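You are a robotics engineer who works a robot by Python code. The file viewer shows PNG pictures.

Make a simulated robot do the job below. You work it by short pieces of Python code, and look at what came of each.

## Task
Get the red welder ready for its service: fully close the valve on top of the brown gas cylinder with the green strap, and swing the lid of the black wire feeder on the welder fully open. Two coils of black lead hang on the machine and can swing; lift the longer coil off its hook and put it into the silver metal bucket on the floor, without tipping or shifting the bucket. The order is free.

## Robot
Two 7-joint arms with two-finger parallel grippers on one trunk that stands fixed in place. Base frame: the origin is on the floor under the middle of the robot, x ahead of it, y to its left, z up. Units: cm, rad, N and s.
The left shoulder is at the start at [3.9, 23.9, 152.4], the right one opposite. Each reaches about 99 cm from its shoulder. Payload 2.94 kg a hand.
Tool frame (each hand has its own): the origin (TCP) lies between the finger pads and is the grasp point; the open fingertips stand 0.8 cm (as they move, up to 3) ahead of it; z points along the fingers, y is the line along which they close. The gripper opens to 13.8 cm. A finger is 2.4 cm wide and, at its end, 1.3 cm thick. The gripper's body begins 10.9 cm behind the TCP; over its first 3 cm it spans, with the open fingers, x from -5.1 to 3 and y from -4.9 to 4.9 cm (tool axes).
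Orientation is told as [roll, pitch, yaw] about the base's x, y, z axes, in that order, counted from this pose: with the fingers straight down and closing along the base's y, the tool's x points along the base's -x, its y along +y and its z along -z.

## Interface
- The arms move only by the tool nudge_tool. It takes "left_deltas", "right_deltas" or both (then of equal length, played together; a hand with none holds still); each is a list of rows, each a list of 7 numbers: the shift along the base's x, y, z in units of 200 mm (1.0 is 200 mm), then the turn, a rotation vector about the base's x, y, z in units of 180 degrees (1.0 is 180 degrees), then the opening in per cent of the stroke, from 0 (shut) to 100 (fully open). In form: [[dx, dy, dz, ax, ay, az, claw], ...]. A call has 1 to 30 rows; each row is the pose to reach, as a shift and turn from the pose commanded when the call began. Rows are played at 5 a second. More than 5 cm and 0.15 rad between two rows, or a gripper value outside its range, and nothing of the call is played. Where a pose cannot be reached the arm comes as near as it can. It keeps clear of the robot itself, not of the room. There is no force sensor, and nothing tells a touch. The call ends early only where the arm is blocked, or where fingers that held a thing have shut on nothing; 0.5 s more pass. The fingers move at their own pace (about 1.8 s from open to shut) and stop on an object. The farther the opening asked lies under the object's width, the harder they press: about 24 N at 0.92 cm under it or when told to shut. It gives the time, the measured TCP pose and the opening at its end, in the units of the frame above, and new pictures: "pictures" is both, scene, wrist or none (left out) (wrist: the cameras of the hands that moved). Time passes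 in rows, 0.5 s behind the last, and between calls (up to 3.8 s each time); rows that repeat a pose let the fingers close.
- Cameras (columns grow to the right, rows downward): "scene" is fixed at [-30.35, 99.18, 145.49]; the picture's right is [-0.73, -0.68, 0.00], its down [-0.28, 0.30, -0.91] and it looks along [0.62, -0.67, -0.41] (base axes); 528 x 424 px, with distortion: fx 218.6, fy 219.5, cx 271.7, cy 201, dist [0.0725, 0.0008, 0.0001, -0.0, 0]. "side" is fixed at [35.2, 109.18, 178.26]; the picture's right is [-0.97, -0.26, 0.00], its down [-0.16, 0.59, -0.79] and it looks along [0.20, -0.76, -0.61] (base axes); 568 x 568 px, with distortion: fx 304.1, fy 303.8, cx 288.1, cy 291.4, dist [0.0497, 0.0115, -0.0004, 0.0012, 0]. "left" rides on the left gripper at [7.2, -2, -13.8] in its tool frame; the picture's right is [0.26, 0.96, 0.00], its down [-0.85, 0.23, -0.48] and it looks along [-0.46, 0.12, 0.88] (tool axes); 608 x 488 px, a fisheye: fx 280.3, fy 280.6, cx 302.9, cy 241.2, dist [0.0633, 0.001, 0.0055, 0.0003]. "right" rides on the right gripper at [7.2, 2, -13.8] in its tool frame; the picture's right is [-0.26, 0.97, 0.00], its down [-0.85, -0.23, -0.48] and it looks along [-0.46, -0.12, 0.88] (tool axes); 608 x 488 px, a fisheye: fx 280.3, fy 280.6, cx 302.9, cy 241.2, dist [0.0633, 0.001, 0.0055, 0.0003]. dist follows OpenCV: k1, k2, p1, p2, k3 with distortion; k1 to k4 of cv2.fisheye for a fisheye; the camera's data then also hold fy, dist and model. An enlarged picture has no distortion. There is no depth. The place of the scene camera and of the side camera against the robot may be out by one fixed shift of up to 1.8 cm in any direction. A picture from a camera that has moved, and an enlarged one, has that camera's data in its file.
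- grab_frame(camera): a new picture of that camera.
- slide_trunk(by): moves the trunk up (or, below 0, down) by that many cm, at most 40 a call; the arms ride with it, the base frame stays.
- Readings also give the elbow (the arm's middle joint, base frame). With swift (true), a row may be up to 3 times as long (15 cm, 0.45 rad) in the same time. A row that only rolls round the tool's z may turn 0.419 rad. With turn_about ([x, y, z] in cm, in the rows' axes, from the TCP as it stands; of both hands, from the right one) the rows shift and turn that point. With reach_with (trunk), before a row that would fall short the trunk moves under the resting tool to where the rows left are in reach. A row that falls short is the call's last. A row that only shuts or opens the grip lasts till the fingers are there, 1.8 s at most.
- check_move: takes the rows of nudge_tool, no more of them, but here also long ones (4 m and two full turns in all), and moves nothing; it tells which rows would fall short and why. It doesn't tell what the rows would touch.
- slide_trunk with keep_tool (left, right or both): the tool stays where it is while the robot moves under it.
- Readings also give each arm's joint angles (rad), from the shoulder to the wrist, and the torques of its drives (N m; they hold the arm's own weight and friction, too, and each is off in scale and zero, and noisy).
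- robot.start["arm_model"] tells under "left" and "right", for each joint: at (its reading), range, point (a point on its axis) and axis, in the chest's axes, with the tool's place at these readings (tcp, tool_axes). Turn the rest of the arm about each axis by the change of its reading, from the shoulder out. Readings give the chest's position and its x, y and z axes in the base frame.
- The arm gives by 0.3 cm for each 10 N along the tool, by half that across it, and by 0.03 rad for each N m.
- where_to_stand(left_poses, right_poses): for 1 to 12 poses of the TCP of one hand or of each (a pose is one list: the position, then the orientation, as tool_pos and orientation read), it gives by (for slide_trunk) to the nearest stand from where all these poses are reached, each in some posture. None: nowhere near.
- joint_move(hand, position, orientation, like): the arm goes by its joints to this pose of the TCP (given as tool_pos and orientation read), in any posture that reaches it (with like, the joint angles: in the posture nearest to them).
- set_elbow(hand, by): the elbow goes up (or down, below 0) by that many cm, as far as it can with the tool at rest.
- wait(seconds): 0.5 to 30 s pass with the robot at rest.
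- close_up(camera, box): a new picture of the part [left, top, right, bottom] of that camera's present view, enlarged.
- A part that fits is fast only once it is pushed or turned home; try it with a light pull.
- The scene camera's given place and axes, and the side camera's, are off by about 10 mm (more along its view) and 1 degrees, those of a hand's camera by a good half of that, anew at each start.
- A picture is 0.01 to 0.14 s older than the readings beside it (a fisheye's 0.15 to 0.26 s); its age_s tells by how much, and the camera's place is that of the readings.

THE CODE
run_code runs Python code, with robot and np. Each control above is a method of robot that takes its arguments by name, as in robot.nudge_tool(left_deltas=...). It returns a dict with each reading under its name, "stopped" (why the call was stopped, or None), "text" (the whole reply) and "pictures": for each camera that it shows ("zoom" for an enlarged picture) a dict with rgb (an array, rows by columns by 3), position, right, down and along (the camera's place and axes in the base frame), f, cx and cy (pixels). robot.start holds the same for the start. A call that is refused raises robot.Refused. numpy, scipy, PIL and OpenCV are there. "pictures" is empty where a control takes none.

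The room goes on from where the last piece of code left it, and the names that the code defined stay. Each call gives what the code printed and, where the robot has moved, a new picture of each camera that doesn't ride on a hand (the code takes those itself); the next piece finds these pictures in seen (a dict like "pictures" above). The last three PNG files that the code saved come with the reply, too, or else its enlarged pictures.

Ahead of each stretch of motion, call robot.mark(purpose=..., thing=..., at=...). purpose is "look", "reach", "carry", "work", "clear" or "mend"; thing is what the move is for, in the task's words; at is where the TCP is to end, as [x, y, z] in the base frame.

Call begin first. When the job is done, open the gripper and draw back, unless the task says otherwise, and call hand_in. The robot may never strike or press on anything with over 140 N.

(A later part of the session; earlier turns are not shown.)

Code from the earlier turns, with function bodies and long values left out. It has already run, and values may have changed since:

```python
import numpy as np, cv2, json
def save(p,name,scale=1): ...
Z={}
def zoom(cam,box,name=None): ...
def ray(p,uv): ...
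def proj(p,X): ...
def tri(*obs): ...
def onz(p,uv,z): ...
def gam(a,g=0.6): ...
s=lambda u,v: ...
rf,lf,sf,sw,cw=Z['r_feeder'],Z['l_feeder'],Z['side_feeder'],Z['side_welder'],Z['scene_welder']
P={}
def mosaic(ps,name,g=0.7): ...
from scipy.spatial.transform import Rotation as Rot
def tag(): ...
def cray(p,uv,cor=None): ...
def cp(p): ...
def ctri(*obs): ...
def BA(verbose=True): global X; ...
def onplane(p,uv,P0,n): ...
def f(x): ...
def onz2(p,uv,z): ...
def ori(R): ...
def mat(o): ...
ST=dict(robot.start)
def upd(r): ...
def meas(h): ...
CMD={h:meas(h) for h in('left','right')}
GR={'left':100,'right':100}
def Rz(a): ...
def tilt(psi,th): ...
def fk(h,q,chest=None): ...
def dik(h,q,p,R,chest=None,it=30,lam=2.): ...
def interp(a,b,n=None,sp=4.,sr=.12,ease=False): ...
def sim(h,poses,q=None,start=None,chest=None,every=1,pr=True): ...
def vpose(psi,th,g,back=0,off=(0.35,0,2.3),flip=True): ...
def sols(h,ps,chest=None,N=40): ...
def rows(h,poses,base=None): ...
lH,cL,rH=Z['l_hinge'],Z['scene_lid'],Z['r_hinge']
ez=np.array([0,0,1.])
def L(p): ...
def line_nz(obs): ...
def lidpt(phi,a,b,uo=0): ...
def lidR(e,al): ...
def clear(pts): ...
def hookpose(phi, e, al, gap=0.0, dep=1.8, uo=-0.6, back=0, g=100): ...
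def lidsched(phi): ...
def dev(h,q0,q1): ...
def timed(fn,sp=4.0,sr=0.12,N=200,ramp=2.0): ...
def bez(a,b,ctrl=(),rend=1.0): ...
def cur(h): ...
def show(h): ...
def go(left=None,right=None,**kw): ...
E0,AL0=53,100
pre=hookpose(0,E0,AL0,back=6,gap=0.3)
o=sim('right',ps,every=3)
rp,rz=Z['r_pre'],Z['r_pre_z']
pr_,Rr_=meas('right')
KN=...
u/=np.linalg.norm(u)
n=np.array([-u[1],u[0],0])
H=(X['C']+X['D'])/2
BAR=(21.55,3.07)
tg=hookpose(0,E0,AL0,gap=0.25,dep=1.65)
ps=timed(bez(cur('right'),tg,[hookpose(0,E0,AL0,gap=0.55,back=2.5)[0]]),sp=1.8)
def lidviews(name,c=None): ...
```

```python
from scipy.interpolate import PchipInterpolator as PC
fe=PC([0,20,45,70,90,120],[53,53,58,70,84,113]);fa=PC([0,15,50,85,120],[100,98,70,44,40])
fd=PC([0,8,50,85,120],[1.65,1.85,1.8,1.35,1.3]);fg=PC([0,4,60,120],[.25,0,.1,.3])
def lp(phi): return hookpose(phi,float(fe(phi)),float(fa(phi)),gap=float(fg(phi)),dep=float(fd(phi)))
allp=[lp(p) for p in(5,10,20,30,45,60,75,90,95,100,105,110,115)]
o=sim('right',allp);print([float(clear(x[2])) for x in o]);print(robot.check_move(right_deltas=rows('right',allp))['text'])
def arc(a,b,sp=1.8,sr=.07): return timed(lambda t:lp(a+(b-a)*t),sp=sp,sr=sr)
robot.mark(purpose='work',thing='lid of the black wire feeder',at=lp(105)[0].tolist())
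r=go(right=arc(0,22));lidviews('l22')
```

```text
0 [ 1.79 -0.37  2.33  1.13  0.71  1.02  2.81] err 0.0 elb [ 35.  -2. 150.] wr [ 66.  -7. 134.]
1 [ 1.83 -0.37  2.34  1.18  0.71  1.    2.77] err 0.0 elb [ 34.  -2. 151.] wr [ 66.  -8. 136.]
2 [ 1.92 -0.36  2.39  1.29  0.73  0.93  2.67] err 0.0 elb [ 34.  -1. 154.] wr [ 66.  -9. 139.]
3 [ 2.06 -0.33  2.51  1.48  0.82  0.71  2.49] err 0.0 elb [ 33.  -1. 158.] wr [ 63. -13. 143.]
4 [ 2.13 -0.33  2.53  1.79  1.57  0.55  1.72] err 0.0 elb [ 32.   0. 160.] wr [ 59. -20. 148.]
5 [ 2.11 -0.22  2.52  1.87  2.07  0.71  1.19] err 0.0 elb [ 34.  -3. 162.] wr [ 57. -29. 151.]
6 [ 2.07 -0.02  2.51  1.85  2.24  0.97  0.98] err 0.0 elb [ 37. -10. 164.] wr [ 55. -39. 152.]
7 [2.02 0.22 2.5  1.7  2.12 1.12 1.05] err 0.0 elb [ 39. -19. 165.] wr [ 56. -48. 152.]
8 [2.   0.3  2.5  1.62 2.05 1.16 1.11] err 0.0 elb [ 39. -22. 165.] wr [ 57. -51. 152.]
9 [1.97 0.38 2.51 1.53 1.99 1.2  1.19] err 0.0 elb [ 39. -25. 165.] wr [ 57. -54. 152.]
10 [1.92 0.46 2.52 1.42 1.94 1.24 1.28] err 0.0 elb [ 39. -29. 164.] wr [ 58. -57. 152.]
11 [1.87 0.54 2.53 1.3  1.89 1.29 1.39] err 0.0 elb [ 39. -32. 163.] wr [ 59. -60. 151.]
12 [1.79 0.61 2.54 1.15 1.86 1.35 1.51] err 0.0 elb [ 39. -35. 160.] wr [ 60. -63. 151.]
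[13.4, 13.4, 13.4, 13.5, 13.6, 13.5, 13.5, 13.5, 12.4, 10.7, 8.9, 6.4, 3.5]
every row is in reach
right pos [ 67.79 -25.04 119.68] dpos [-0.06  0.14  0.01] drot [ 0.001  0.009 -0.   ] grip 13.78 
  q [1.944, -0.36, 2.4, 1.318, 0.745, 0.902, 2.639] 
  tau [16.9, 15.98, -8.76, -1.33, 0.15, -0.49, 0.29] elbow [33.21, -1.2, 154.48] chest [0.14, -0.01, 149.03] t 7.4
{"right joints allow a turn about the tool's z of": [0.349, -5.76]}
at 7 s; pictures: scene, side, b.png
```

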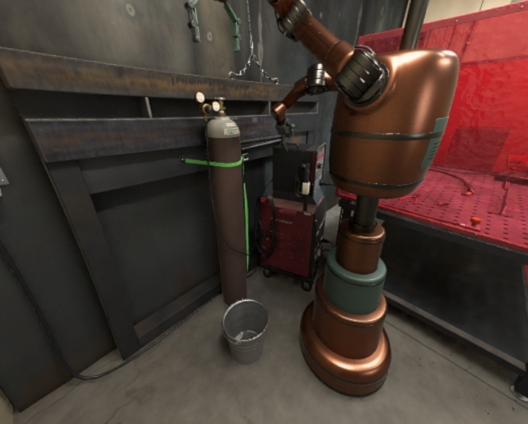

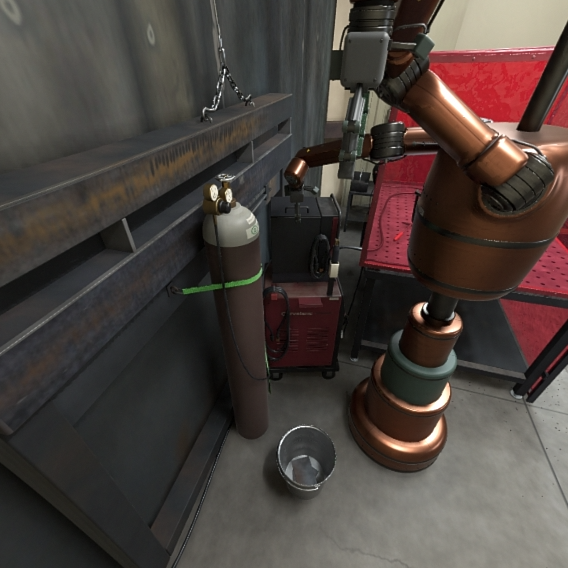

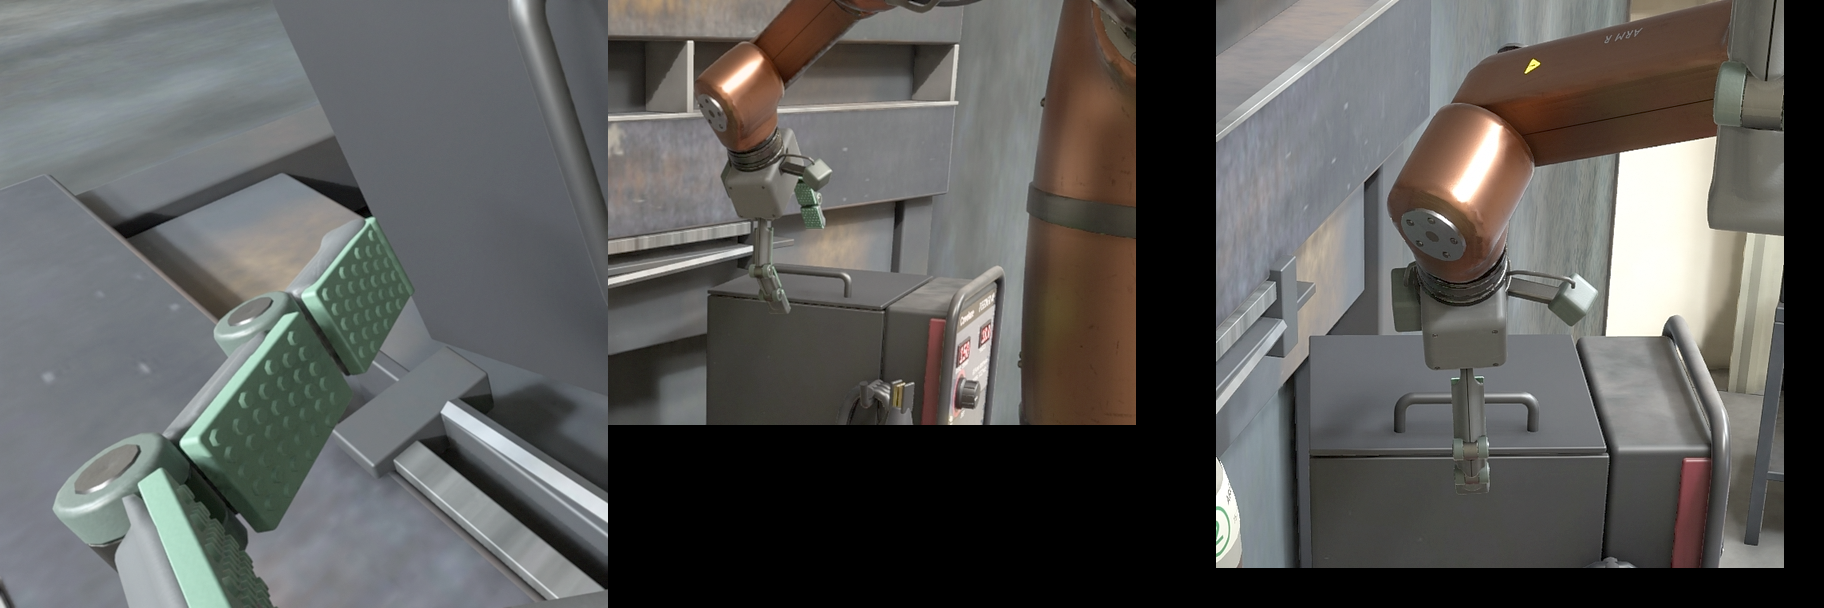

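```python
def tipadv(w):
    return 3.0-7.2+np.sqrt(7.2**2-(w/2+1.1-2.82)**2)
def pinch(phi,e,al,g=0,back=0,dep=1.8,uo=-2.0,dy=0):
    R=lidR(e,al);return lidpt(phi,*BAR,uo)-R@np.array([0,dy,2.9-dep+back]),R,g
def swivel(h,q,dz,chest=None):
    q=np.array(q,float);p,R,pts,ax=fk(h,q,chest);z1=pts[3][2]+dz
    for _ in range(200):
        t,Rc,pts,ax=fk(h,q,chest)
        if abs(pts[3][2]-z1)<.1:break
        J=np.concatenate([np.cross(ax,t-pts).T,30*ax.T]);N=np.linalg.svd(J)[2][-1]
        g=sum(np.cross(ax[i],pts[3]-pts[i])[2]*N[i] for i in range(3))
        q,_=dik(h,q+N*np.clip((z1-pts[3][2])/g,-.05,.05),p,R,chest)
    return q
for al in(40,45,50,55):
  for e0 in(80,90,97):
    fe=PC([0,35,70,95,110],[e0,min(e0,75),78,93,108])
    g0=pinch(0,e0,al)
    ps=[(g0[0]+[0,0,5],g0[1],30),g0]+[pinch(ph,float(fe(ph)),al) for ph in(10,20,35,50,70,85,92,95,98)]
    o=sim('right',ps,pr=False)
    best=[max(clear(fk('right',swivel('right',x[0],dz))[2]) for dz in(-6,-10)) for x in o[-3:]]
    print(al,e0,o[1][0].round(2),[float(round(x[1],1)) for x in o[:5]],[float(clear(x[2])) for x in o[-3:]],list(map(float,best)),robot.check_move(right_deltas=rows('right',ps))['text'][:130])
```

```text
40 80 [ 1.78 -0.37  2.53  1.99  2.83  1.23  0.93] [0.0, 0.1, 0.0, 0.0, 0.0] [9.9, 8.4, 6.5] [10.9, 9.3, 7.4] right hand would fall short: row 1 (row 1: joint 2, 3 at its end (1 is at the shoulder); short by 3.5 cm and 0.663 rad; another po
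40 90 [ 1.77 -0.28  2.53  1.96  2.71  1.34  1.04] [0.0, 0.0, 0.0, 0.0, 0.0] [10.0, 8.6, 6.7] [10.9, 9.3, 7.3] every row is in reach
40 97 [ 1.76 -0.21  2.53  1.93  2.64  1.41  1.11] [0.0, 0.0, 0.0, 0.0, 0.0] [10.1, 8.6, 6.7] [10.9, 9.2, 7.3] every row is in reach
45 80 [ 1.82 -0.36  2.53  1.98  2.71  1.16  0.98] [0.0, 0.0, 0.0, 0.0, 0.0] [9.6, 8.0, 5.9] [10.8, 8.9, 6.9] right hand would fall short: row 1 (row 1: joint 2, 3 at its end (1 is at the shoulder); short by 2.9 cm and 0.506 rad; another po
45 90 [ 1.82 -0.26  2.53  1.95  2.59  1.28  1.08] [0.0, 0.0, 0.0, 0.0, 0.0] [9.8, 8.1, 6.0] [10.8, 8.9, 6.9] every row is in reach
45 97 [ 1.81 -0.19  2.54  1.92  2.51  1.35  1.15] [0.0, 0.0, 0.0, 0.0, 0.0] [9.9, 8.2, 6.1] [10.8, 8.9, 6.9] every row is in reach
50 80 [ 1.87 -0.35  2.53  1.97  2.58  1.09  1.05] [0.0, 0.0, 0.0, 0.0, 0.0] [9.3, 7.3, 5.1] [10.4, 8.4, 6.2] every row is in reach
50 90 [ 1.86 -0.24  2.54  1.94  2.45  1.21  1.13] [0.0, 0.0, 0.0, 0.0, 0.0] [9.4, 7.5, 5.2] [10.5, 8.4, 6.2] every row is in reach
50 97 [ 1.85 -0.16  2.54  1.9   2.37  1.29  1.19] [0.0, 0.0, 0.0, 0.0, 0.0] [9.5, 7.6, 5.3] [10.5, 8.4, 6.2] every row is in reach
55 80 [ 1.91 -0.33  2.53  1.95  2.44  1.03  1.13] [0.0, 0.0, 0.0, 0.0, 0.0] [8.7, 6.5, 4.1] [9.9, 7.7, 5.2] every row is in reach
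55 90 [ 1.9  -0.22  2.54  1.91  2.31  1.15  1.2 ] [0.0, 0.0, 0.0, 0.0, 0.0] [8.9, 6.7, 4.2] [9.9, 7.7, 5.2] every row is in reach
55 97 [ 1.88 -0.14  2.54  1.86  2.24  1.24  1.25] [0.0, 0.0, 0.0, 0.0, 0.0] [9.0, 6.7, 4.3] [9.9, 7.7, 5.1] every row is in reach
at 7 s; pictures: scene, side
```

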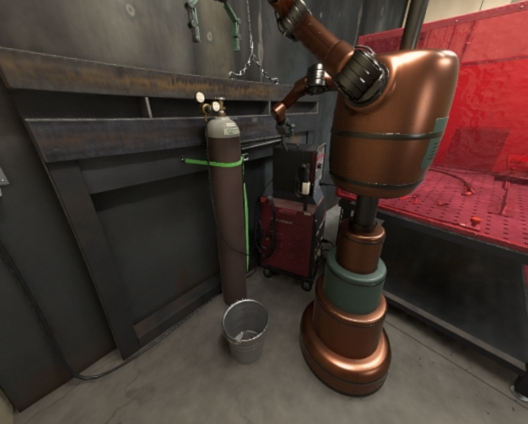

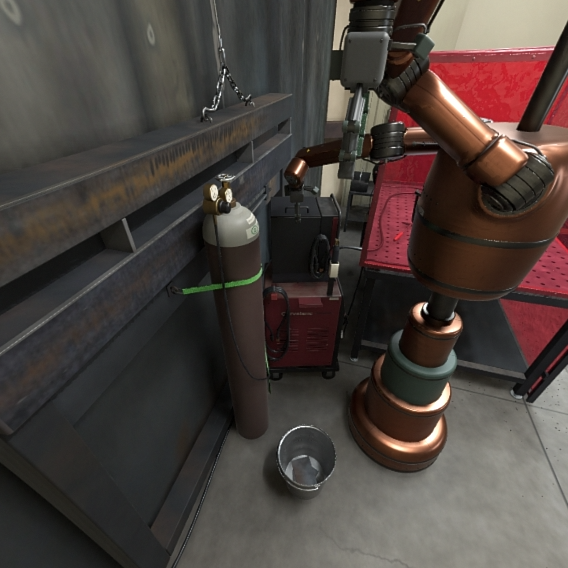

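```python
AL=44;E0=88
g0=pinch(0,E0,AL,g=30)
pre=(g0[0]+[0,0,4.0],g0[1],30)
ps=timed(bez(cur('right'),pre,[(CMD['right'][0]+pre[0])/2+[0,1,5]]))
def fingers(p,R,w):
    t=tipadv(w);return np.array([p+R@[x,sg*(w/2+y),t+z] for x in(-1.25,1.25) for sg in(-1,1) for y,z in((0,0),(1.3,0),(1.9,-3.4),(1.9,-7.2))])
for p,R,g in ps: print([float(min(L(q)[2] for q in fingers(p,R,w) if L(q)[1]<25.3)) if any(L(q)[1]<25.3 for q in fingers(p,R,w)) else None for w in(13.8,g*.138)],end=' ')
o=sim('right',ps,every=4);t=robot.check_move(right_deltas=rows('right',ps+[g0]))['text'];print(t,min(clear(x[2]) for x in o))
if t.startswith('every'):
    robot.mark(purpose='mend',thing='handle of the lid of the black wire feeder',at=g0[0].tolist())
    r=go(right=ps)
    def lidviews(name,box=[165,140,365,340]):
        Z['r_'+name]=zoom('right',box);Z['scene_'+name]=zoom('scene',[255,95,350,170]);Z['side_'+name]=zoom('side',[255,140,350,235]);tag()
        mosaic([Z['r_'+name],Z['scene_'+name],Z['side_'+name]],'b.png')
    lidviews('pp');PP=meas('right');w=ST['right_grip_width']
    print([proj(cp(Z['r_pp']),PP[0]+PP[1]@[x,sg*(w/2+.1),tipadv(w)]).round() for sg in(-1,1) for x in(1.1,-1.1)],proj(cp(Z['r_pp']),[lidpt(0,*BAR,-4),lidpt(0,*BAR,3)]))
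```

```text
[8.55, 8.3] [9.17, 8.45] [9.71, 8.4] [10.0, 8.21] [10.03, 7.9] [9.81, 7.48] [9.35, 6.98] [8.66, 5.34] [7.75, 5.19] [7.02, 4.87] [6.62, 4.74] 0 [ 1.98 -0.36  2.44  1.38  0.78  0.84  2.6 ] err 0.0 elb [ 33.  -1. 155.] wr [ 65. -11. 141.]
4 [ 2.11 -0.37  2.54  1.84  1.74  0.72  1.71] err 0.6 elb [ 31.   1. 159.] wr [ 58. -20. 146.]
8 [ 1.97 -0.31  2.54  2.02  2.46  1.14  1.14] err 0.0 elb [ 34.  -2. 155.] wr [ 50. -31. 143.]
10 [ 1.9  -0.26  2.54  2.01  2.56  1.28  1.07] err 0.0 elb [ 36.  -4. 154.] wr [ 49. -34. 141.]
every row is in reach 13.4
right pos [ 66.93 -29.01 122.79] dpos [0.   0.14 0.04] drot [ 0.001 -0.     0.003] grip 4.14 
  q [1.915, -0.246, 2.56, 2.012, 2.555, 1.269, 1.045] 
  tau [15.02, 9.34, -8.92, 0.44, 1.19, 0.25, 0.31] elbow [36.01, -4.44, 154.81] chest [0.03, 0.07, 149.22] t 10.1
{"right joints allow a turn about the tool's z of": [1.92, -4.189]}
[array([321., 230.]), array([350., 308.]), array([499., 183.]), array([519., 267.])] [[367.03182187  75.99081915]
 [425.10435315 202.44252736]]
at 10 s; pictures: scene, side, b.png
```

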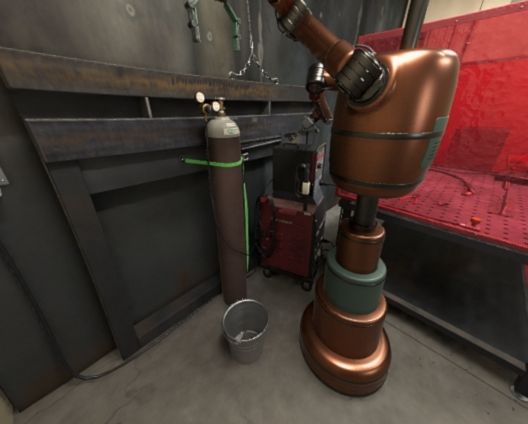

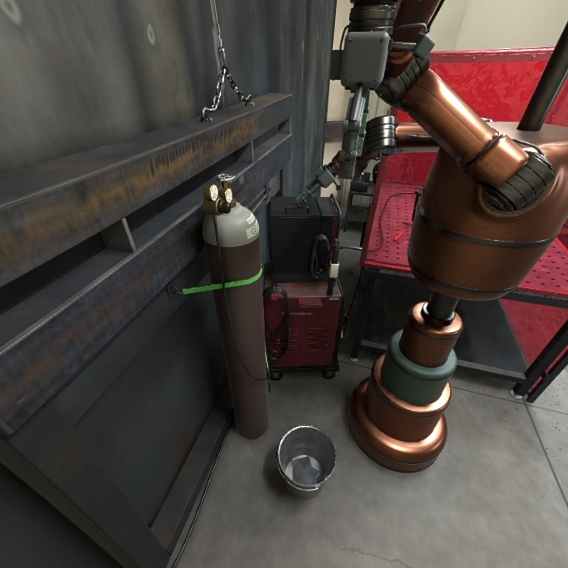

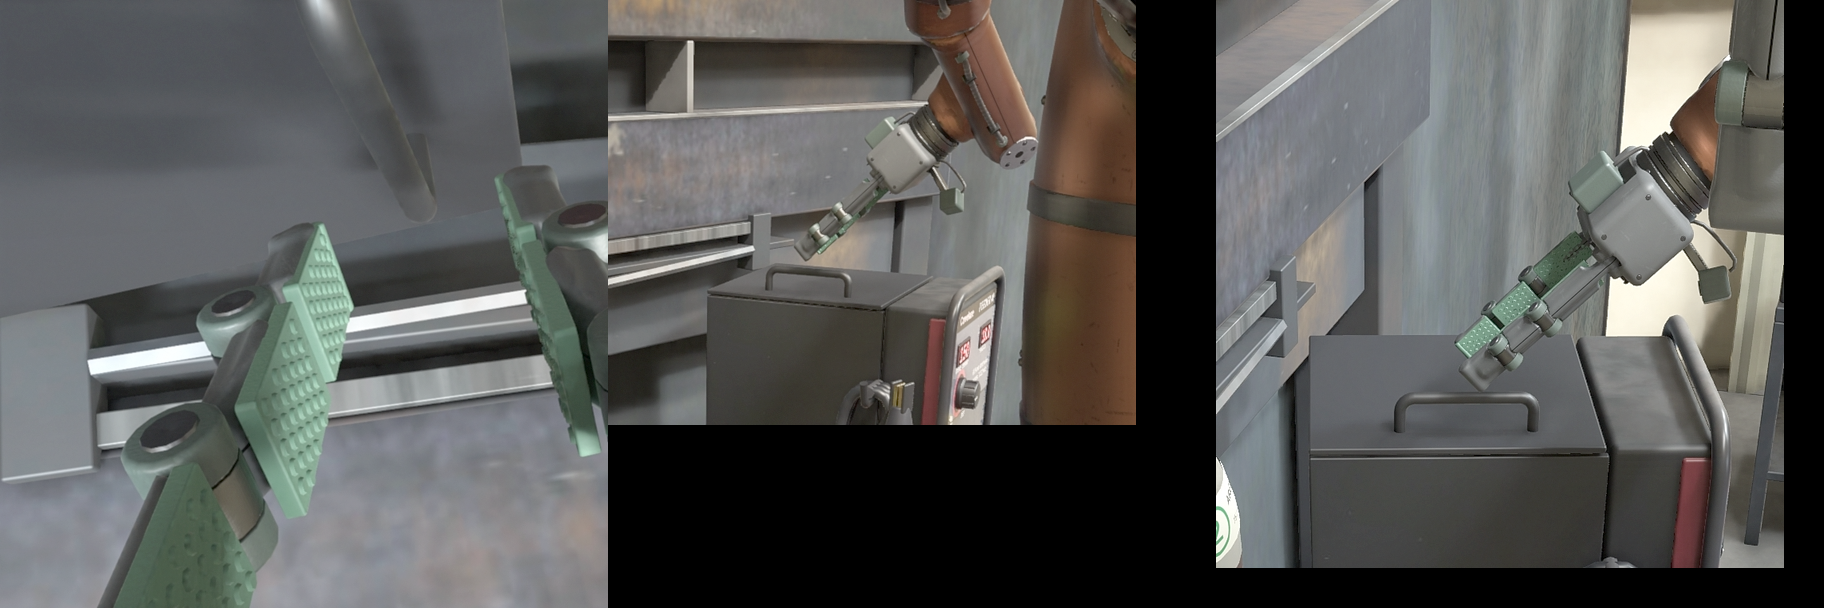

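```python
BAR=(21.35,3.1)
g0=pinch(0,E0,AL,g=22,dep=1.75)
ps=timed(bez(cur('right'),g0),sp=1.8)+[(g0[0],g0[1],0)]
robot.mark(purpose='reach',thing='handle of the lid of the black wire feeder',at=g0[0].tolist())
r=go(right=ps);lidviews('pg',[190,140,390,340])
```

```text
right pos [ 66.85 -29.48 118.74] dpos [-0.11 -0.13 -0.07] drot [-0.001  0.     0.001] grip 1.04 
  q [1.827, -0.255, 2.56, 1.96, 2.625, 1.258, 1.023] 
  tau [15.16, 8.84, -8.2, 0.03, 1.06, 0.65, 0.21] elbow [36.61, -5.13, 151.86] chest [0.01, 0.05, 149.05] t 12.4
{"right joints allow a turn about the tool's z of": [1.92, -4.189]}
at 12 s; pictures: scene, side, b.png
```

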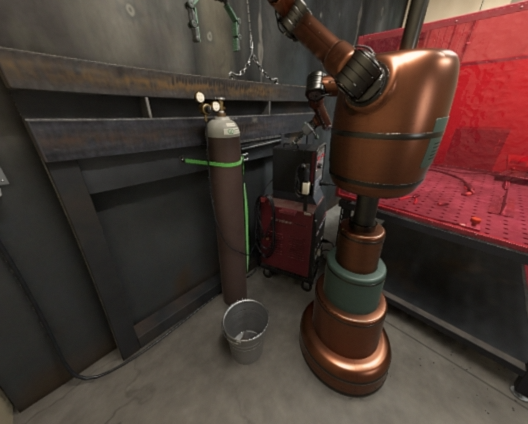

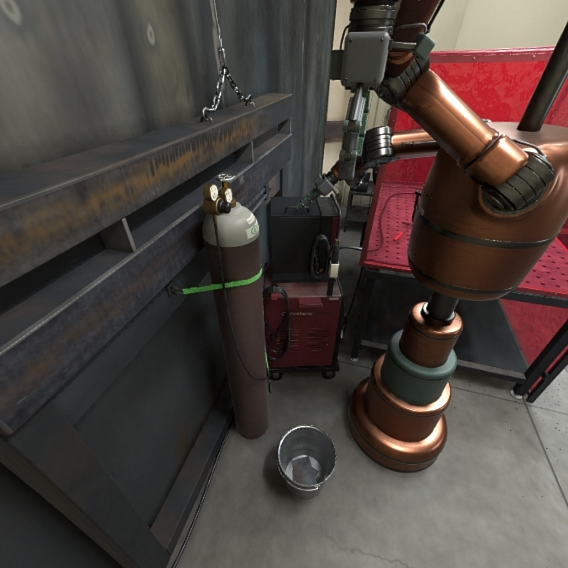

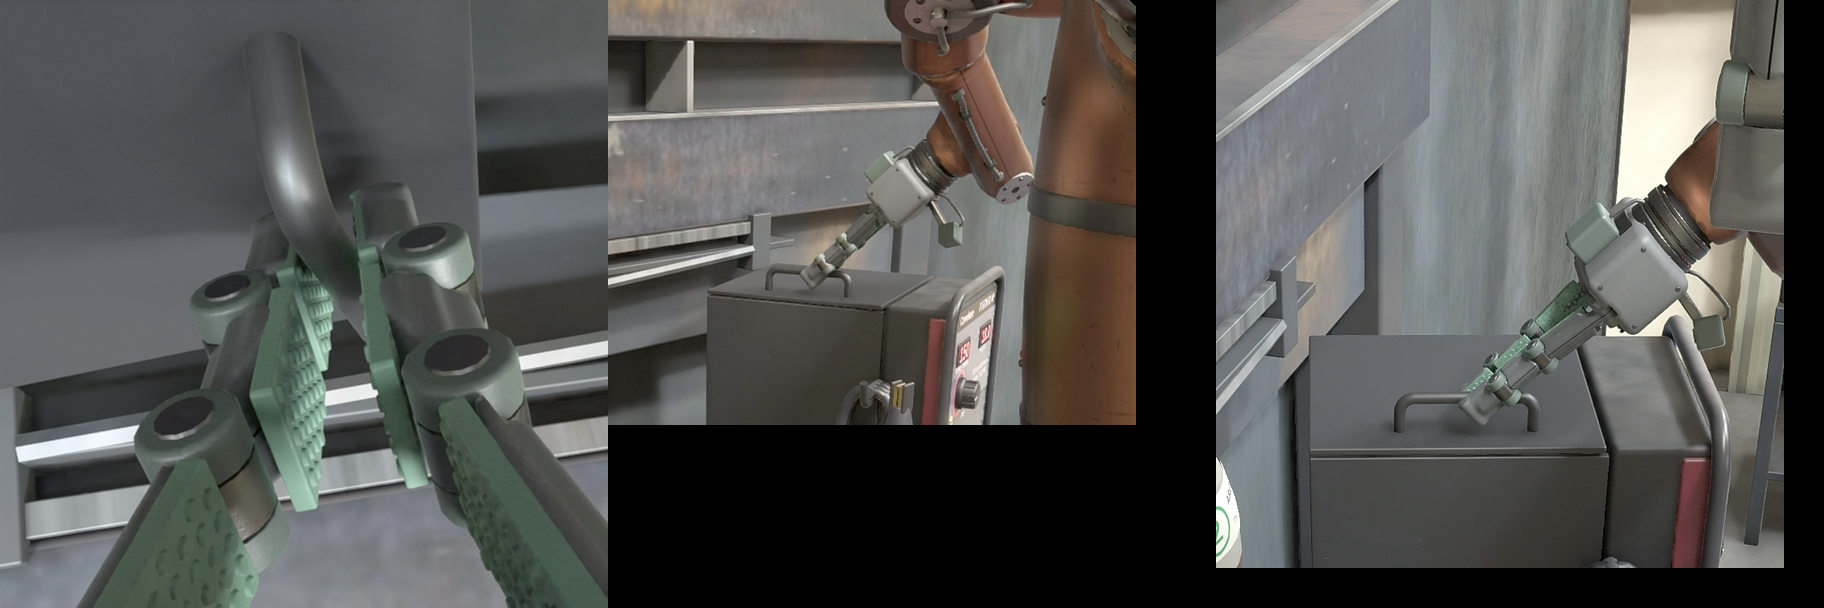

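```python
fe=PC([0,35,70,95,110],[88,80,82,93.5,108.5])
def lp(phi): return pinch(phi,float(fe(phi)),AL,dep=1.75)
print(robot.check_move(right_deltas=rows('right',[lp(p) for p in(10,20,35,50,70,85,95)]))['text'])
robot.mark(purpose='work',thing='lid of the black wire feeder',at=lp(95)[0].tolist())
r=go(right=arc(0,40,sp=1.6));lidviews('p40',[190,140,390,340])
def lidpred(name,phi):
    for c in('scene','side'): print(c,[proj(cp(Z[c+'_'+name]),lidpt(phi,24.7,0,uo)).round() + [608 if c=='scene' else 1216,0] for uo in(-12,12)])
lidpred('p40',40)
```

```text
every row is in reach
right pos [ 68.76 -35.56 131.97] dpos [-0.36  0.47  0.37] drot [ 0.008 -0.     0.015] grip 1.04 
  q [1.969, -0.147, 2.379, 1.988, 2.381, 1.285, 1.049] 
  tau [15.45, 16.42, -13.28, -1.03, 2.52, -3.1, 0.21] elbow [36.75, -6.95, 158.57] chest [-0.08, 0.22, 148.99] t 15.4
{"right joints allow a turn about the tool's z of": [2.094, -4.712]}
scene [array([906., 172.]), array([729., 163.])]
side [array([1611.,  229.]), array([1305.,  230.])]
at 15 s; pictures: scene, side, b.png
```

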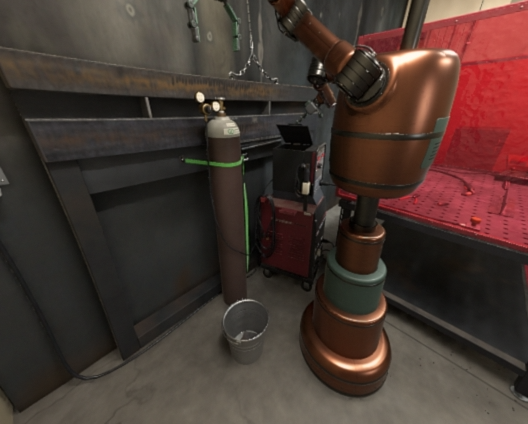

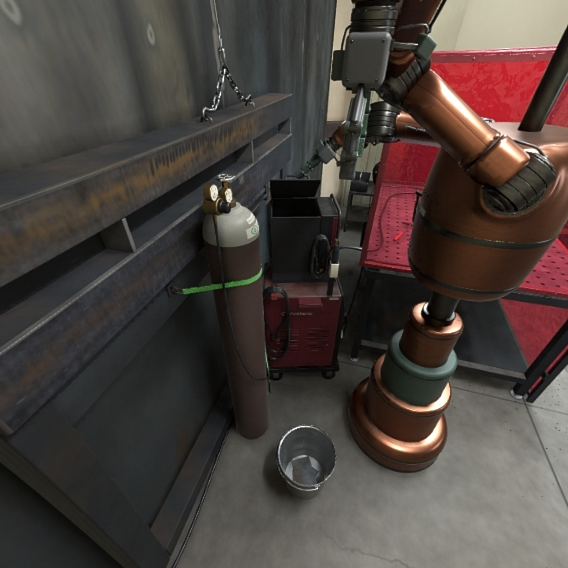

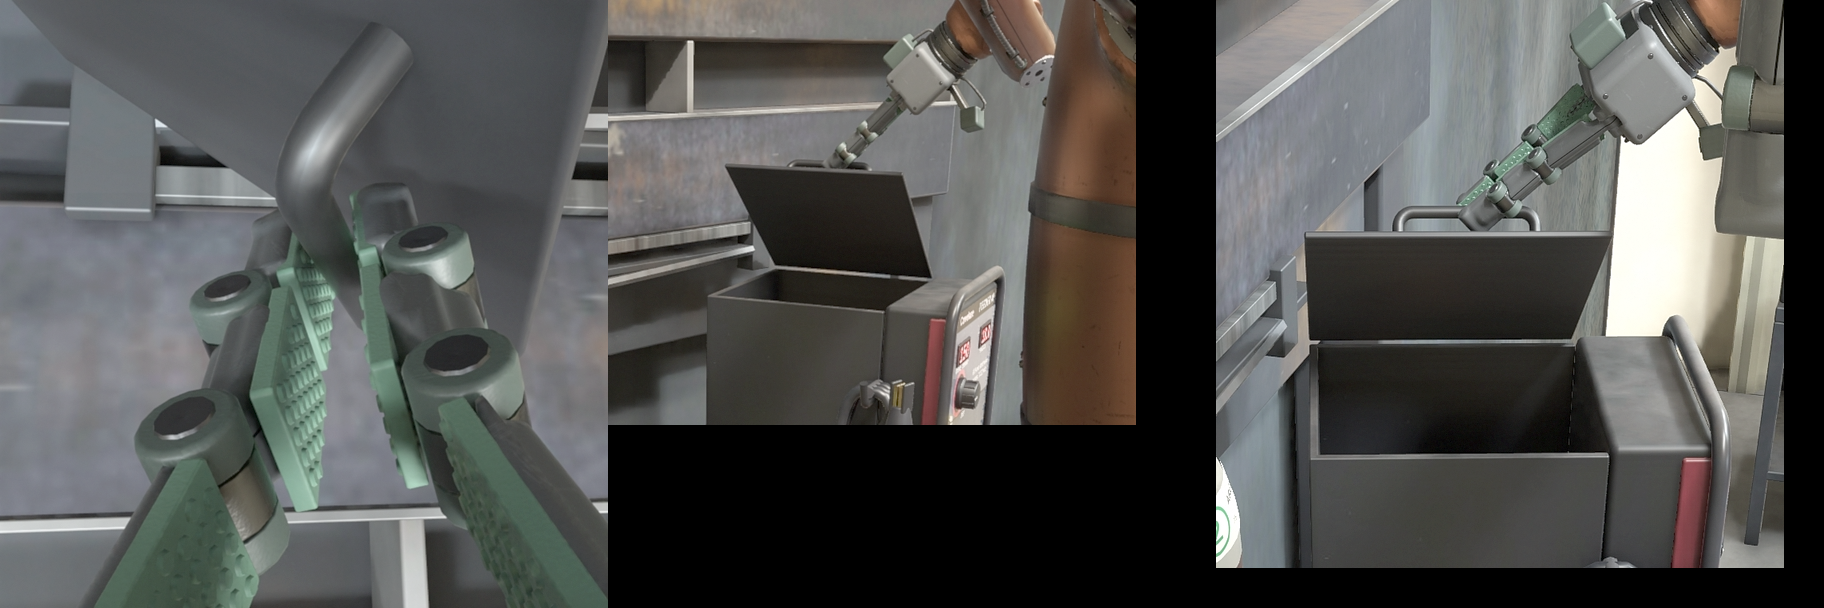

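```python
old=lp(40)[0]
HO=np.array([-0.5,0.25])
print('new-old',L(lp(40)[0])-L(old),'meas-new',L(meas('right')[0])-L(lp(40)[0]))
def arc(a,b,sp=1.8,sr=.07):
    d=CMD['right'][0]-lp(a)[0]
    def fn(t):
        p,R,g=lp(a+(b-a)*t);return p+d*max(0,1-t*3),R,g
    return timed(fn,sp=sp,sr=sr)
o=sim('right',[lp(p) for p in(60,80,85,90,93,95)]);print([float(clear(x[2])) for x in o])
r=go(right=arc(40,82,sp=1.8));lidviews('p82',[190,140,390,340]);lidpred('p82',82)
print(clear(fk('right',ST['right_joint angles'])[2]),L(meas('right')[0])-L(CMD['right'][0]))
a=robot.grab_frame(camera='right')['pictures']['right'];save(gam(a['rgb']),'a.png',1.5)
```

```text
new-old [0.   0.19 0.57] meas-new [-0.2   0.37 -0.21]
0 [1.96 0.03 2.29 1.84 2.23 1.3  1.11] err 0.0 elb [ 39. -13. 161.] wr [ 53. -45. 154.]
1 [1.89 0.25 2.24 1.59 2.1  1.34 1.2 ] err 0.0 elb [ 40. -21. 162.] wr [ 55. -53. 156.]
2 [1.87 0.32 2.24 1.5  2.06 1.36 1.26] err 0.0 elb [ 40. -24. 161.] wr [ 56. -56. 156.]
3 [1.84 0.4  2.25 1.39 2.03 1.38 1.32] err 0.0 elb [ 40. -27. 161.] wr [ 57. -59. 156.]
4 [1.81 0.45 2.26 1.31 2.   1.39 1.37] err 0.0 elb [ 40. -29. 160.] wr [ 58. -60. 155.]
5 [1.79 0.48 2.26 1.26 1.99 1.4  1.4 ] err 0.0 elb [ 40. -31. 160.] wr [ 58. -61. 155.]
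[13.6, 12.2, 11.2, 9.7, 8.6, 7.5]
right pos [ 73.51 -49.72 138.46] dpos [-0.11  0.18  0.46] drot [0.004 0.003 0.011] grip 1.04 
  q [1.854, 0.25, 2.183, 1.564, 2.124, 1.41, 1.246] 
  tau [16.31, 12.0, -10.85, -1.35, 1.53, -1.63, 0.2] elbow [40.63, -22.19, 159.96] chest [0.08, 0.09, 149.15] t 18.3
{"right joints allow a turn about the tool's z of": [1.92, -4.712]}
scene [array([945.,  86.]), array([775.,  82.])]
side [array([1596.,   49.]), array([1302.,   49.])]
12.2 [-0.05  0.2   0.46]
at 18 s; pictures: scene, side, b.png, a.png
```

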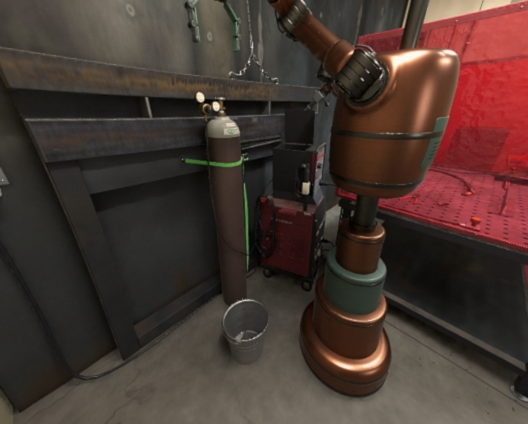

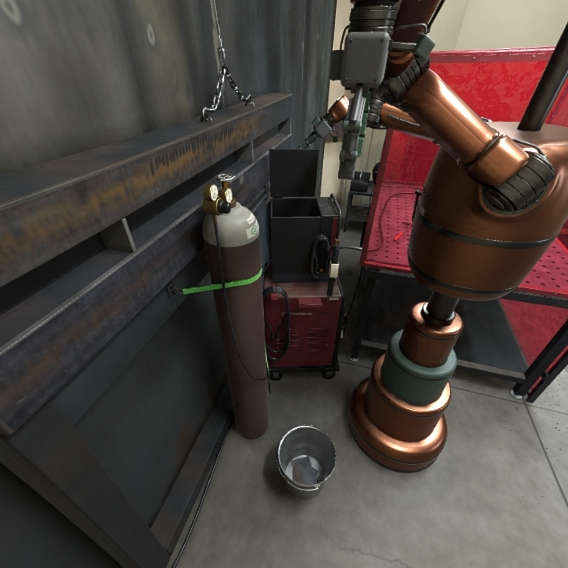

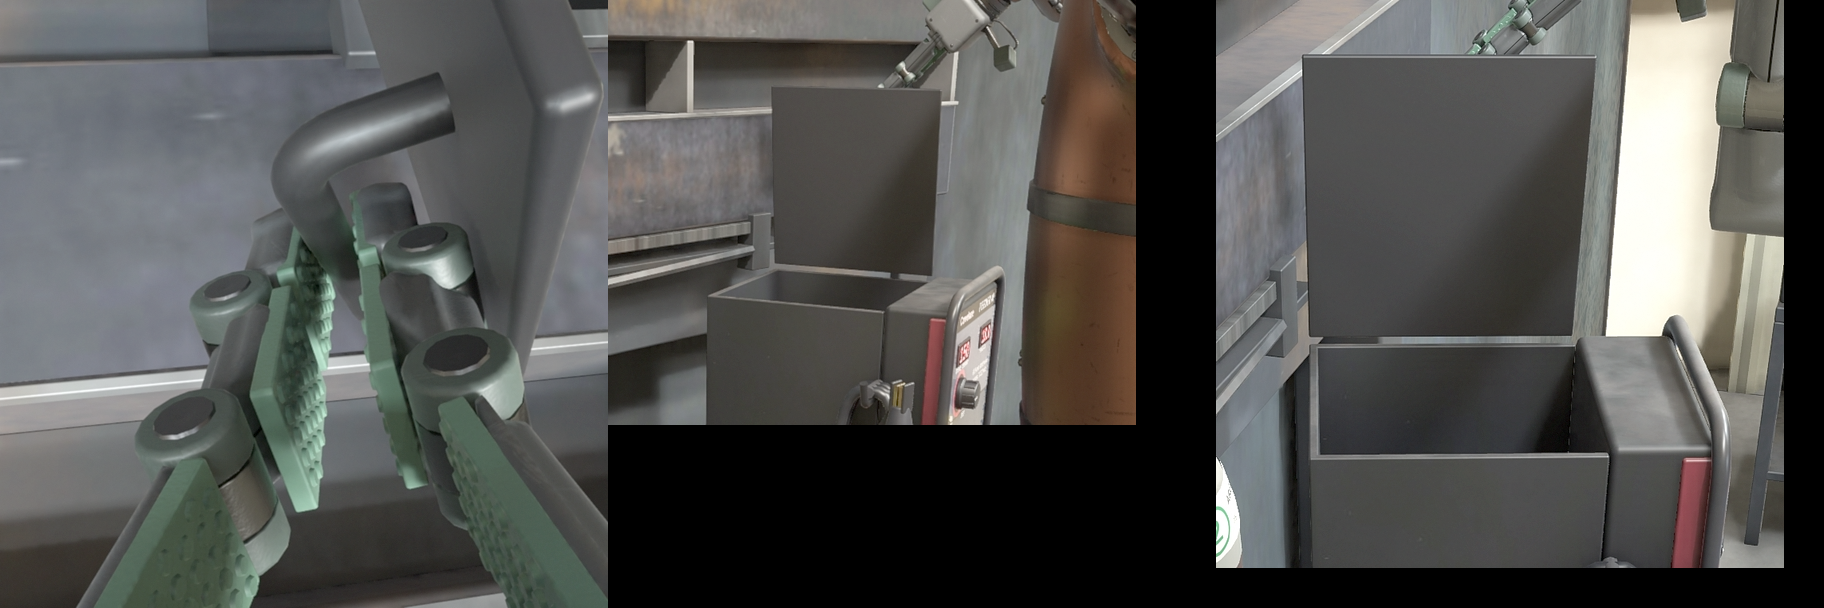

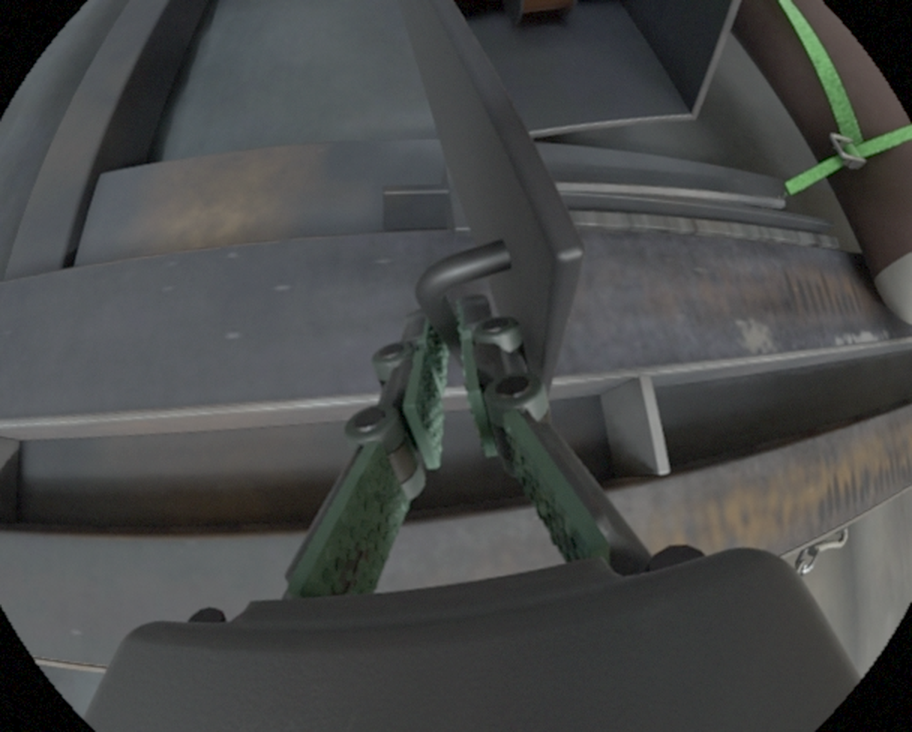

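```python
HO=np.array([-0.7,0.4])
fe=PC([0,35,70,82,95,110],[88,80,82,float(fe(82)),93,108])
print('meas-new',L(meas('right')[0])-L(lp(82)[0]))
e_=lp(95)
o=sim('right',[lp(p) for p in(90,93,95)]+[(e_[0]-e_[1][:,2]*k+[0,0,k*.3],e_[1],0) for k in(3,7)]);print([float(clear(x[2])) for x in o])
r=go(right=arc(82,94.5,sp=1.2));lidviews('p95',[190,140,390,340]);lidpred('p95',94.5)
print(clear(fk('right',ST['right_joint angles'])[2]),L(meas('right')[0])-L(CMD['right'][0]))
```

```text
meas-new [-0.05  0.23  0.13]
0 [1.8  0.37 2.19 1.4  2.08 1.42 1.33] err 0.0 elb [ 41. -27. 160.] wr [ 57. -59. 156.]
1 [1.78 0.42 2.2  1.33 2.06 1.43 1.38] err 0.0 elb [ 41. -29. 159.] wr [ 58. -60. 156.]
2 [1.77 0.45 2.21 1.27 2.04 1.43 1.41] err 0.0 elb [ 40. -30. 159.] wr [ 58. -61. 156.]
3 [1.82 0.46 2.17 1.33 2.01 1.49 1.39] err 0.0 elb [ 40. -30. 161.] wr [ 56. -62. 159.]
4 [1.88 0.48 2.11 1.38 1.96 1.56 1.38] err 0.0 elb [ 39. -30. 164.] wr [ 53. -63. 163.]
[10.4, 9.3, 8.1, 8.0, 7.0]
right pos [ 74.9  -54.46 138.07] dpos [-0.24  0.13  0.19] drot [0.003 0.003 0.007] grip 1.04 
  q [1.775, 0.442, 2.203, 1.29, 2.044, 1.443, 1.395] 
  tau [17.93, 11.51, -9.28, -2.83, 2.21, -1.39, 0.22] elbow [40.72, -29.8, 159.44] chest [0.08, 0.05, 149.15] t 20.3
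{"right joints allow a turn about the tool's z of": [1.571, -4.887]}
scene [array([955.,  80.]), array([789.,  76.])]
side [array([1588.,   25.]), array([1302.,   25.])]
8.4 [-0.19  0.2   0.18]
at 20 s; pictures: scene, side, b.png
```

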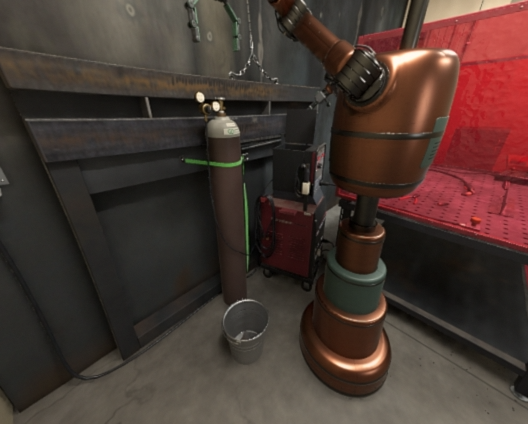

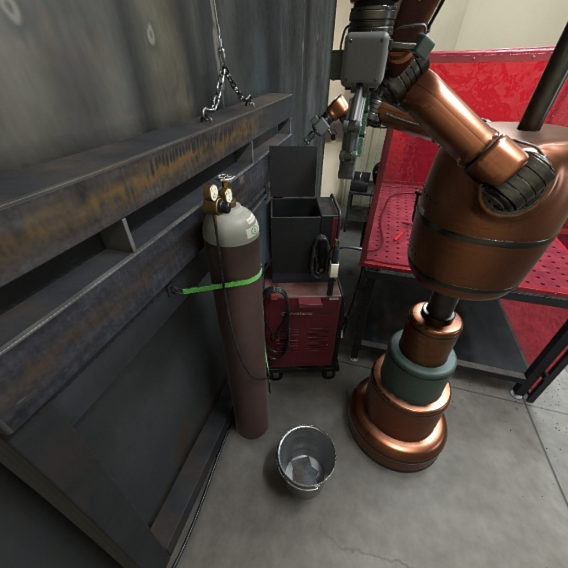

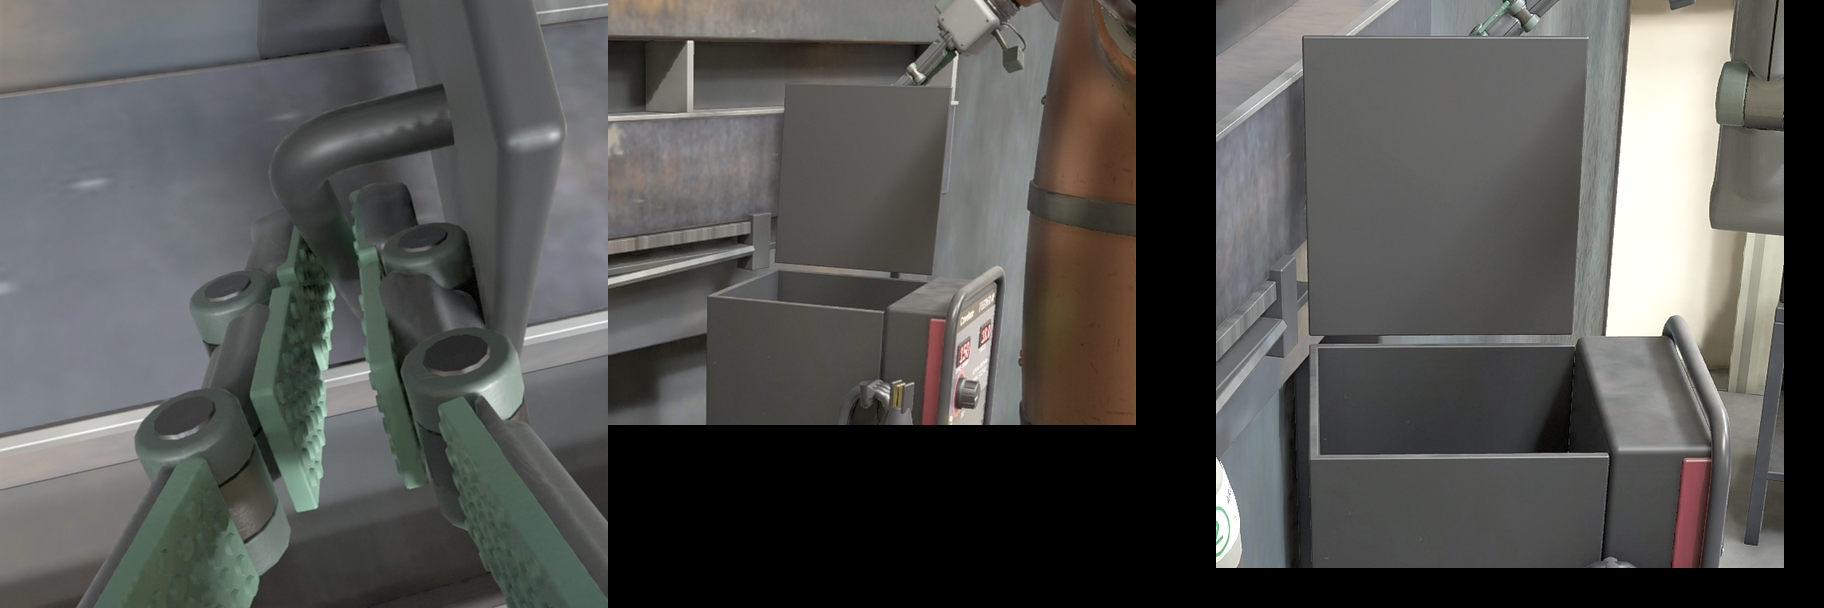

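```python
p,R,_=cur('right');e=float(fe(94.5));up=np.cos(np.radians(e))*n+np.sin(np.radians(e))*ez
a=(p,R,11);b=(p+up*6.8-1.5*u,lidR(e,36),11)
ps=[a]+timed(bez(a,b),sp=1.6)
o=sim('right',ps,every=2);print([float(clear(x[2])) for x in o]);print(L(fingers(*b[:2],1.5)[np.argmin(fingers(*b[:2],1.5)[:,2])]),L(lidpt(94.5,24.7,0)))
if min(clear(x[2]) for x in o)>7.7:
    robot.mark(purpose='clear',thing='handle of the lid of the black wire feeder',at=b[0].tolist())
    r=go(right=ps)
    def lidviews(name,box=[165,140,365,340]):
        Z['r_'+name]=robot.grab_frame(camera='right')['pictures']['right'];Z['scene_'+name]=zoom('scene',[255,95,350,170]);Z['side_'+name]=zoom('side',[255,125,350,220]);tag()
        mosaic([Z['r_'+name],Z['scene_'+name],Z['side_'+name]],'b.png')
    def lidpred(name,phi):
        print(phi,[proj(cp(Z[c+'_'+name]),lidpt(phi,24.5,-.7,uo)).round() + [608*i,0] for i,c in enumerate(('r','scene','side')) for uo in(-12,12)])
    lidviews('rel')
    for ph in(94,100,105,110): lidpred('rel',ph)
```

```text
0 [1.77 0.44 2.2  1.29 2.05 1.43 1.4 ] err 0.0 elb [ 41. -30. 159.] wr [ 58. -61. 156.]
2 [1.79 0.45 2.2  1.31 2.06 1.45 1.38] err 0.0 elb [ 40. -30. 160.] wr [ 57. -61. 157.]
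4 [1.83 0.46 2.2  1.34 2.08 1.47 1.36] err 0.0 elb [ 40. -30. 161.] wr [ 56. -62. 158.]
6 [1.86 0.47 2.2  1.37 2.1  1.5  1.34] err 0.0 elb [ 40. -30. 163.] wr [ 54. -62. 160.]
7 [1.86 0.47 2.2  1.38 2.1  1.5  1.34] err 0.0 elb [ 40. -30. 163.] wr [ 54. -62. 160.]
[8.4, 8.4, 8.4, 8.4, 8.1, 7.9, 7.7, 7.6]
[-2.69 -7.39 26.93] [-0.   -2.29 25.75]
at 20 s; pictures: none, as the robot has not moved
```

```python
def fn(t):
    return p+(up*6.7-1.3*u)*t+0.1*n*t*t,lidR(e-5*t*t,AL-6*t),11
ps=[a]+timed(fn,sp=1.6);b=ps[-1]
o=sim('right',ps,pr=False);print([float(clear(x[2])) for x in o])
if min(clear(x[2]) for x in o)>7.9:
    robot.mark(purpose='clear',thing='handle of the lid of the black wire feeder',at=b[0].tolist())
    r=go(right=ps)
    def lidviews(name,box=[165,140,365,340]):
        Z['r_'+name]=robot.grab_frame(camera='right')['pictures']['right'];Z['scene_'+name]=zoom('scene',[255,95,350,170]);Z['side_'+name]=zoom('side',[255,125,350,220]);tag()
        mosaic([Z['r_'+name],Z['scene_'+name],Z['side_'+name]],'b.png')
    def lidpred(name,phi):
        print(phi,[proj(cp(Z[c+'_'+name]),lidpt(phi,24.5,-.7,uo)).round() + [608*i,0] for i,c in enumerate(('r','scene','side')) for uo in(-12,12)])
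    lidviews('rel')
    for ph in(94,100,105,110): lidpred('rel',ph)
```

```text
[8.4, 8.4, 8.5, 8.6, 8.6, 8.6, 8.6, 8.7]
right pos [ 74.08 -55.36 144.53] dpos [ 0.11 -0.17 -0.05] drot [-0.002 -0.    -0.001] grip 1.57 
  q [1.869, 0.428, 2.168, 1.408, 2.105, 1.463, 1.286] 
  tau [16.95, 4.27, -8.1, -2.9, 1.45, 0.04, 0.23] elbow [39.79, -28.27, 162.42] chest [-0.01, 0.02, 149.08] t 22.7
{"right joints allow a turn about the tool's z of": [1.745, -4.712]}
94 [array([364.,  66.]), array([353., 221.]), array([954.,  82.]), array([787.,  77.]), array([1590.,  117.]), array([1302.,  117.])]
100 [array([287.,  77.]), array([330., 224.]), array([958.,  83.]), array([793.,  78.]), array([1586.,  112.]), array([1302.,  112.])]
105 [array([228.,  86.]), array([311., 224.]), array([962.,  85.]), array([798.,  81.]), array([1582.,  111.]), array([1303.,  111.])]
110 [array([177.,  93.]), array([293., 223.]), array([965.,  89.]), array([803.,  85.]), array([1579.,  112.]), array([1303.,  112.])]
at 23 s; pictures: scene, side, b.png
```

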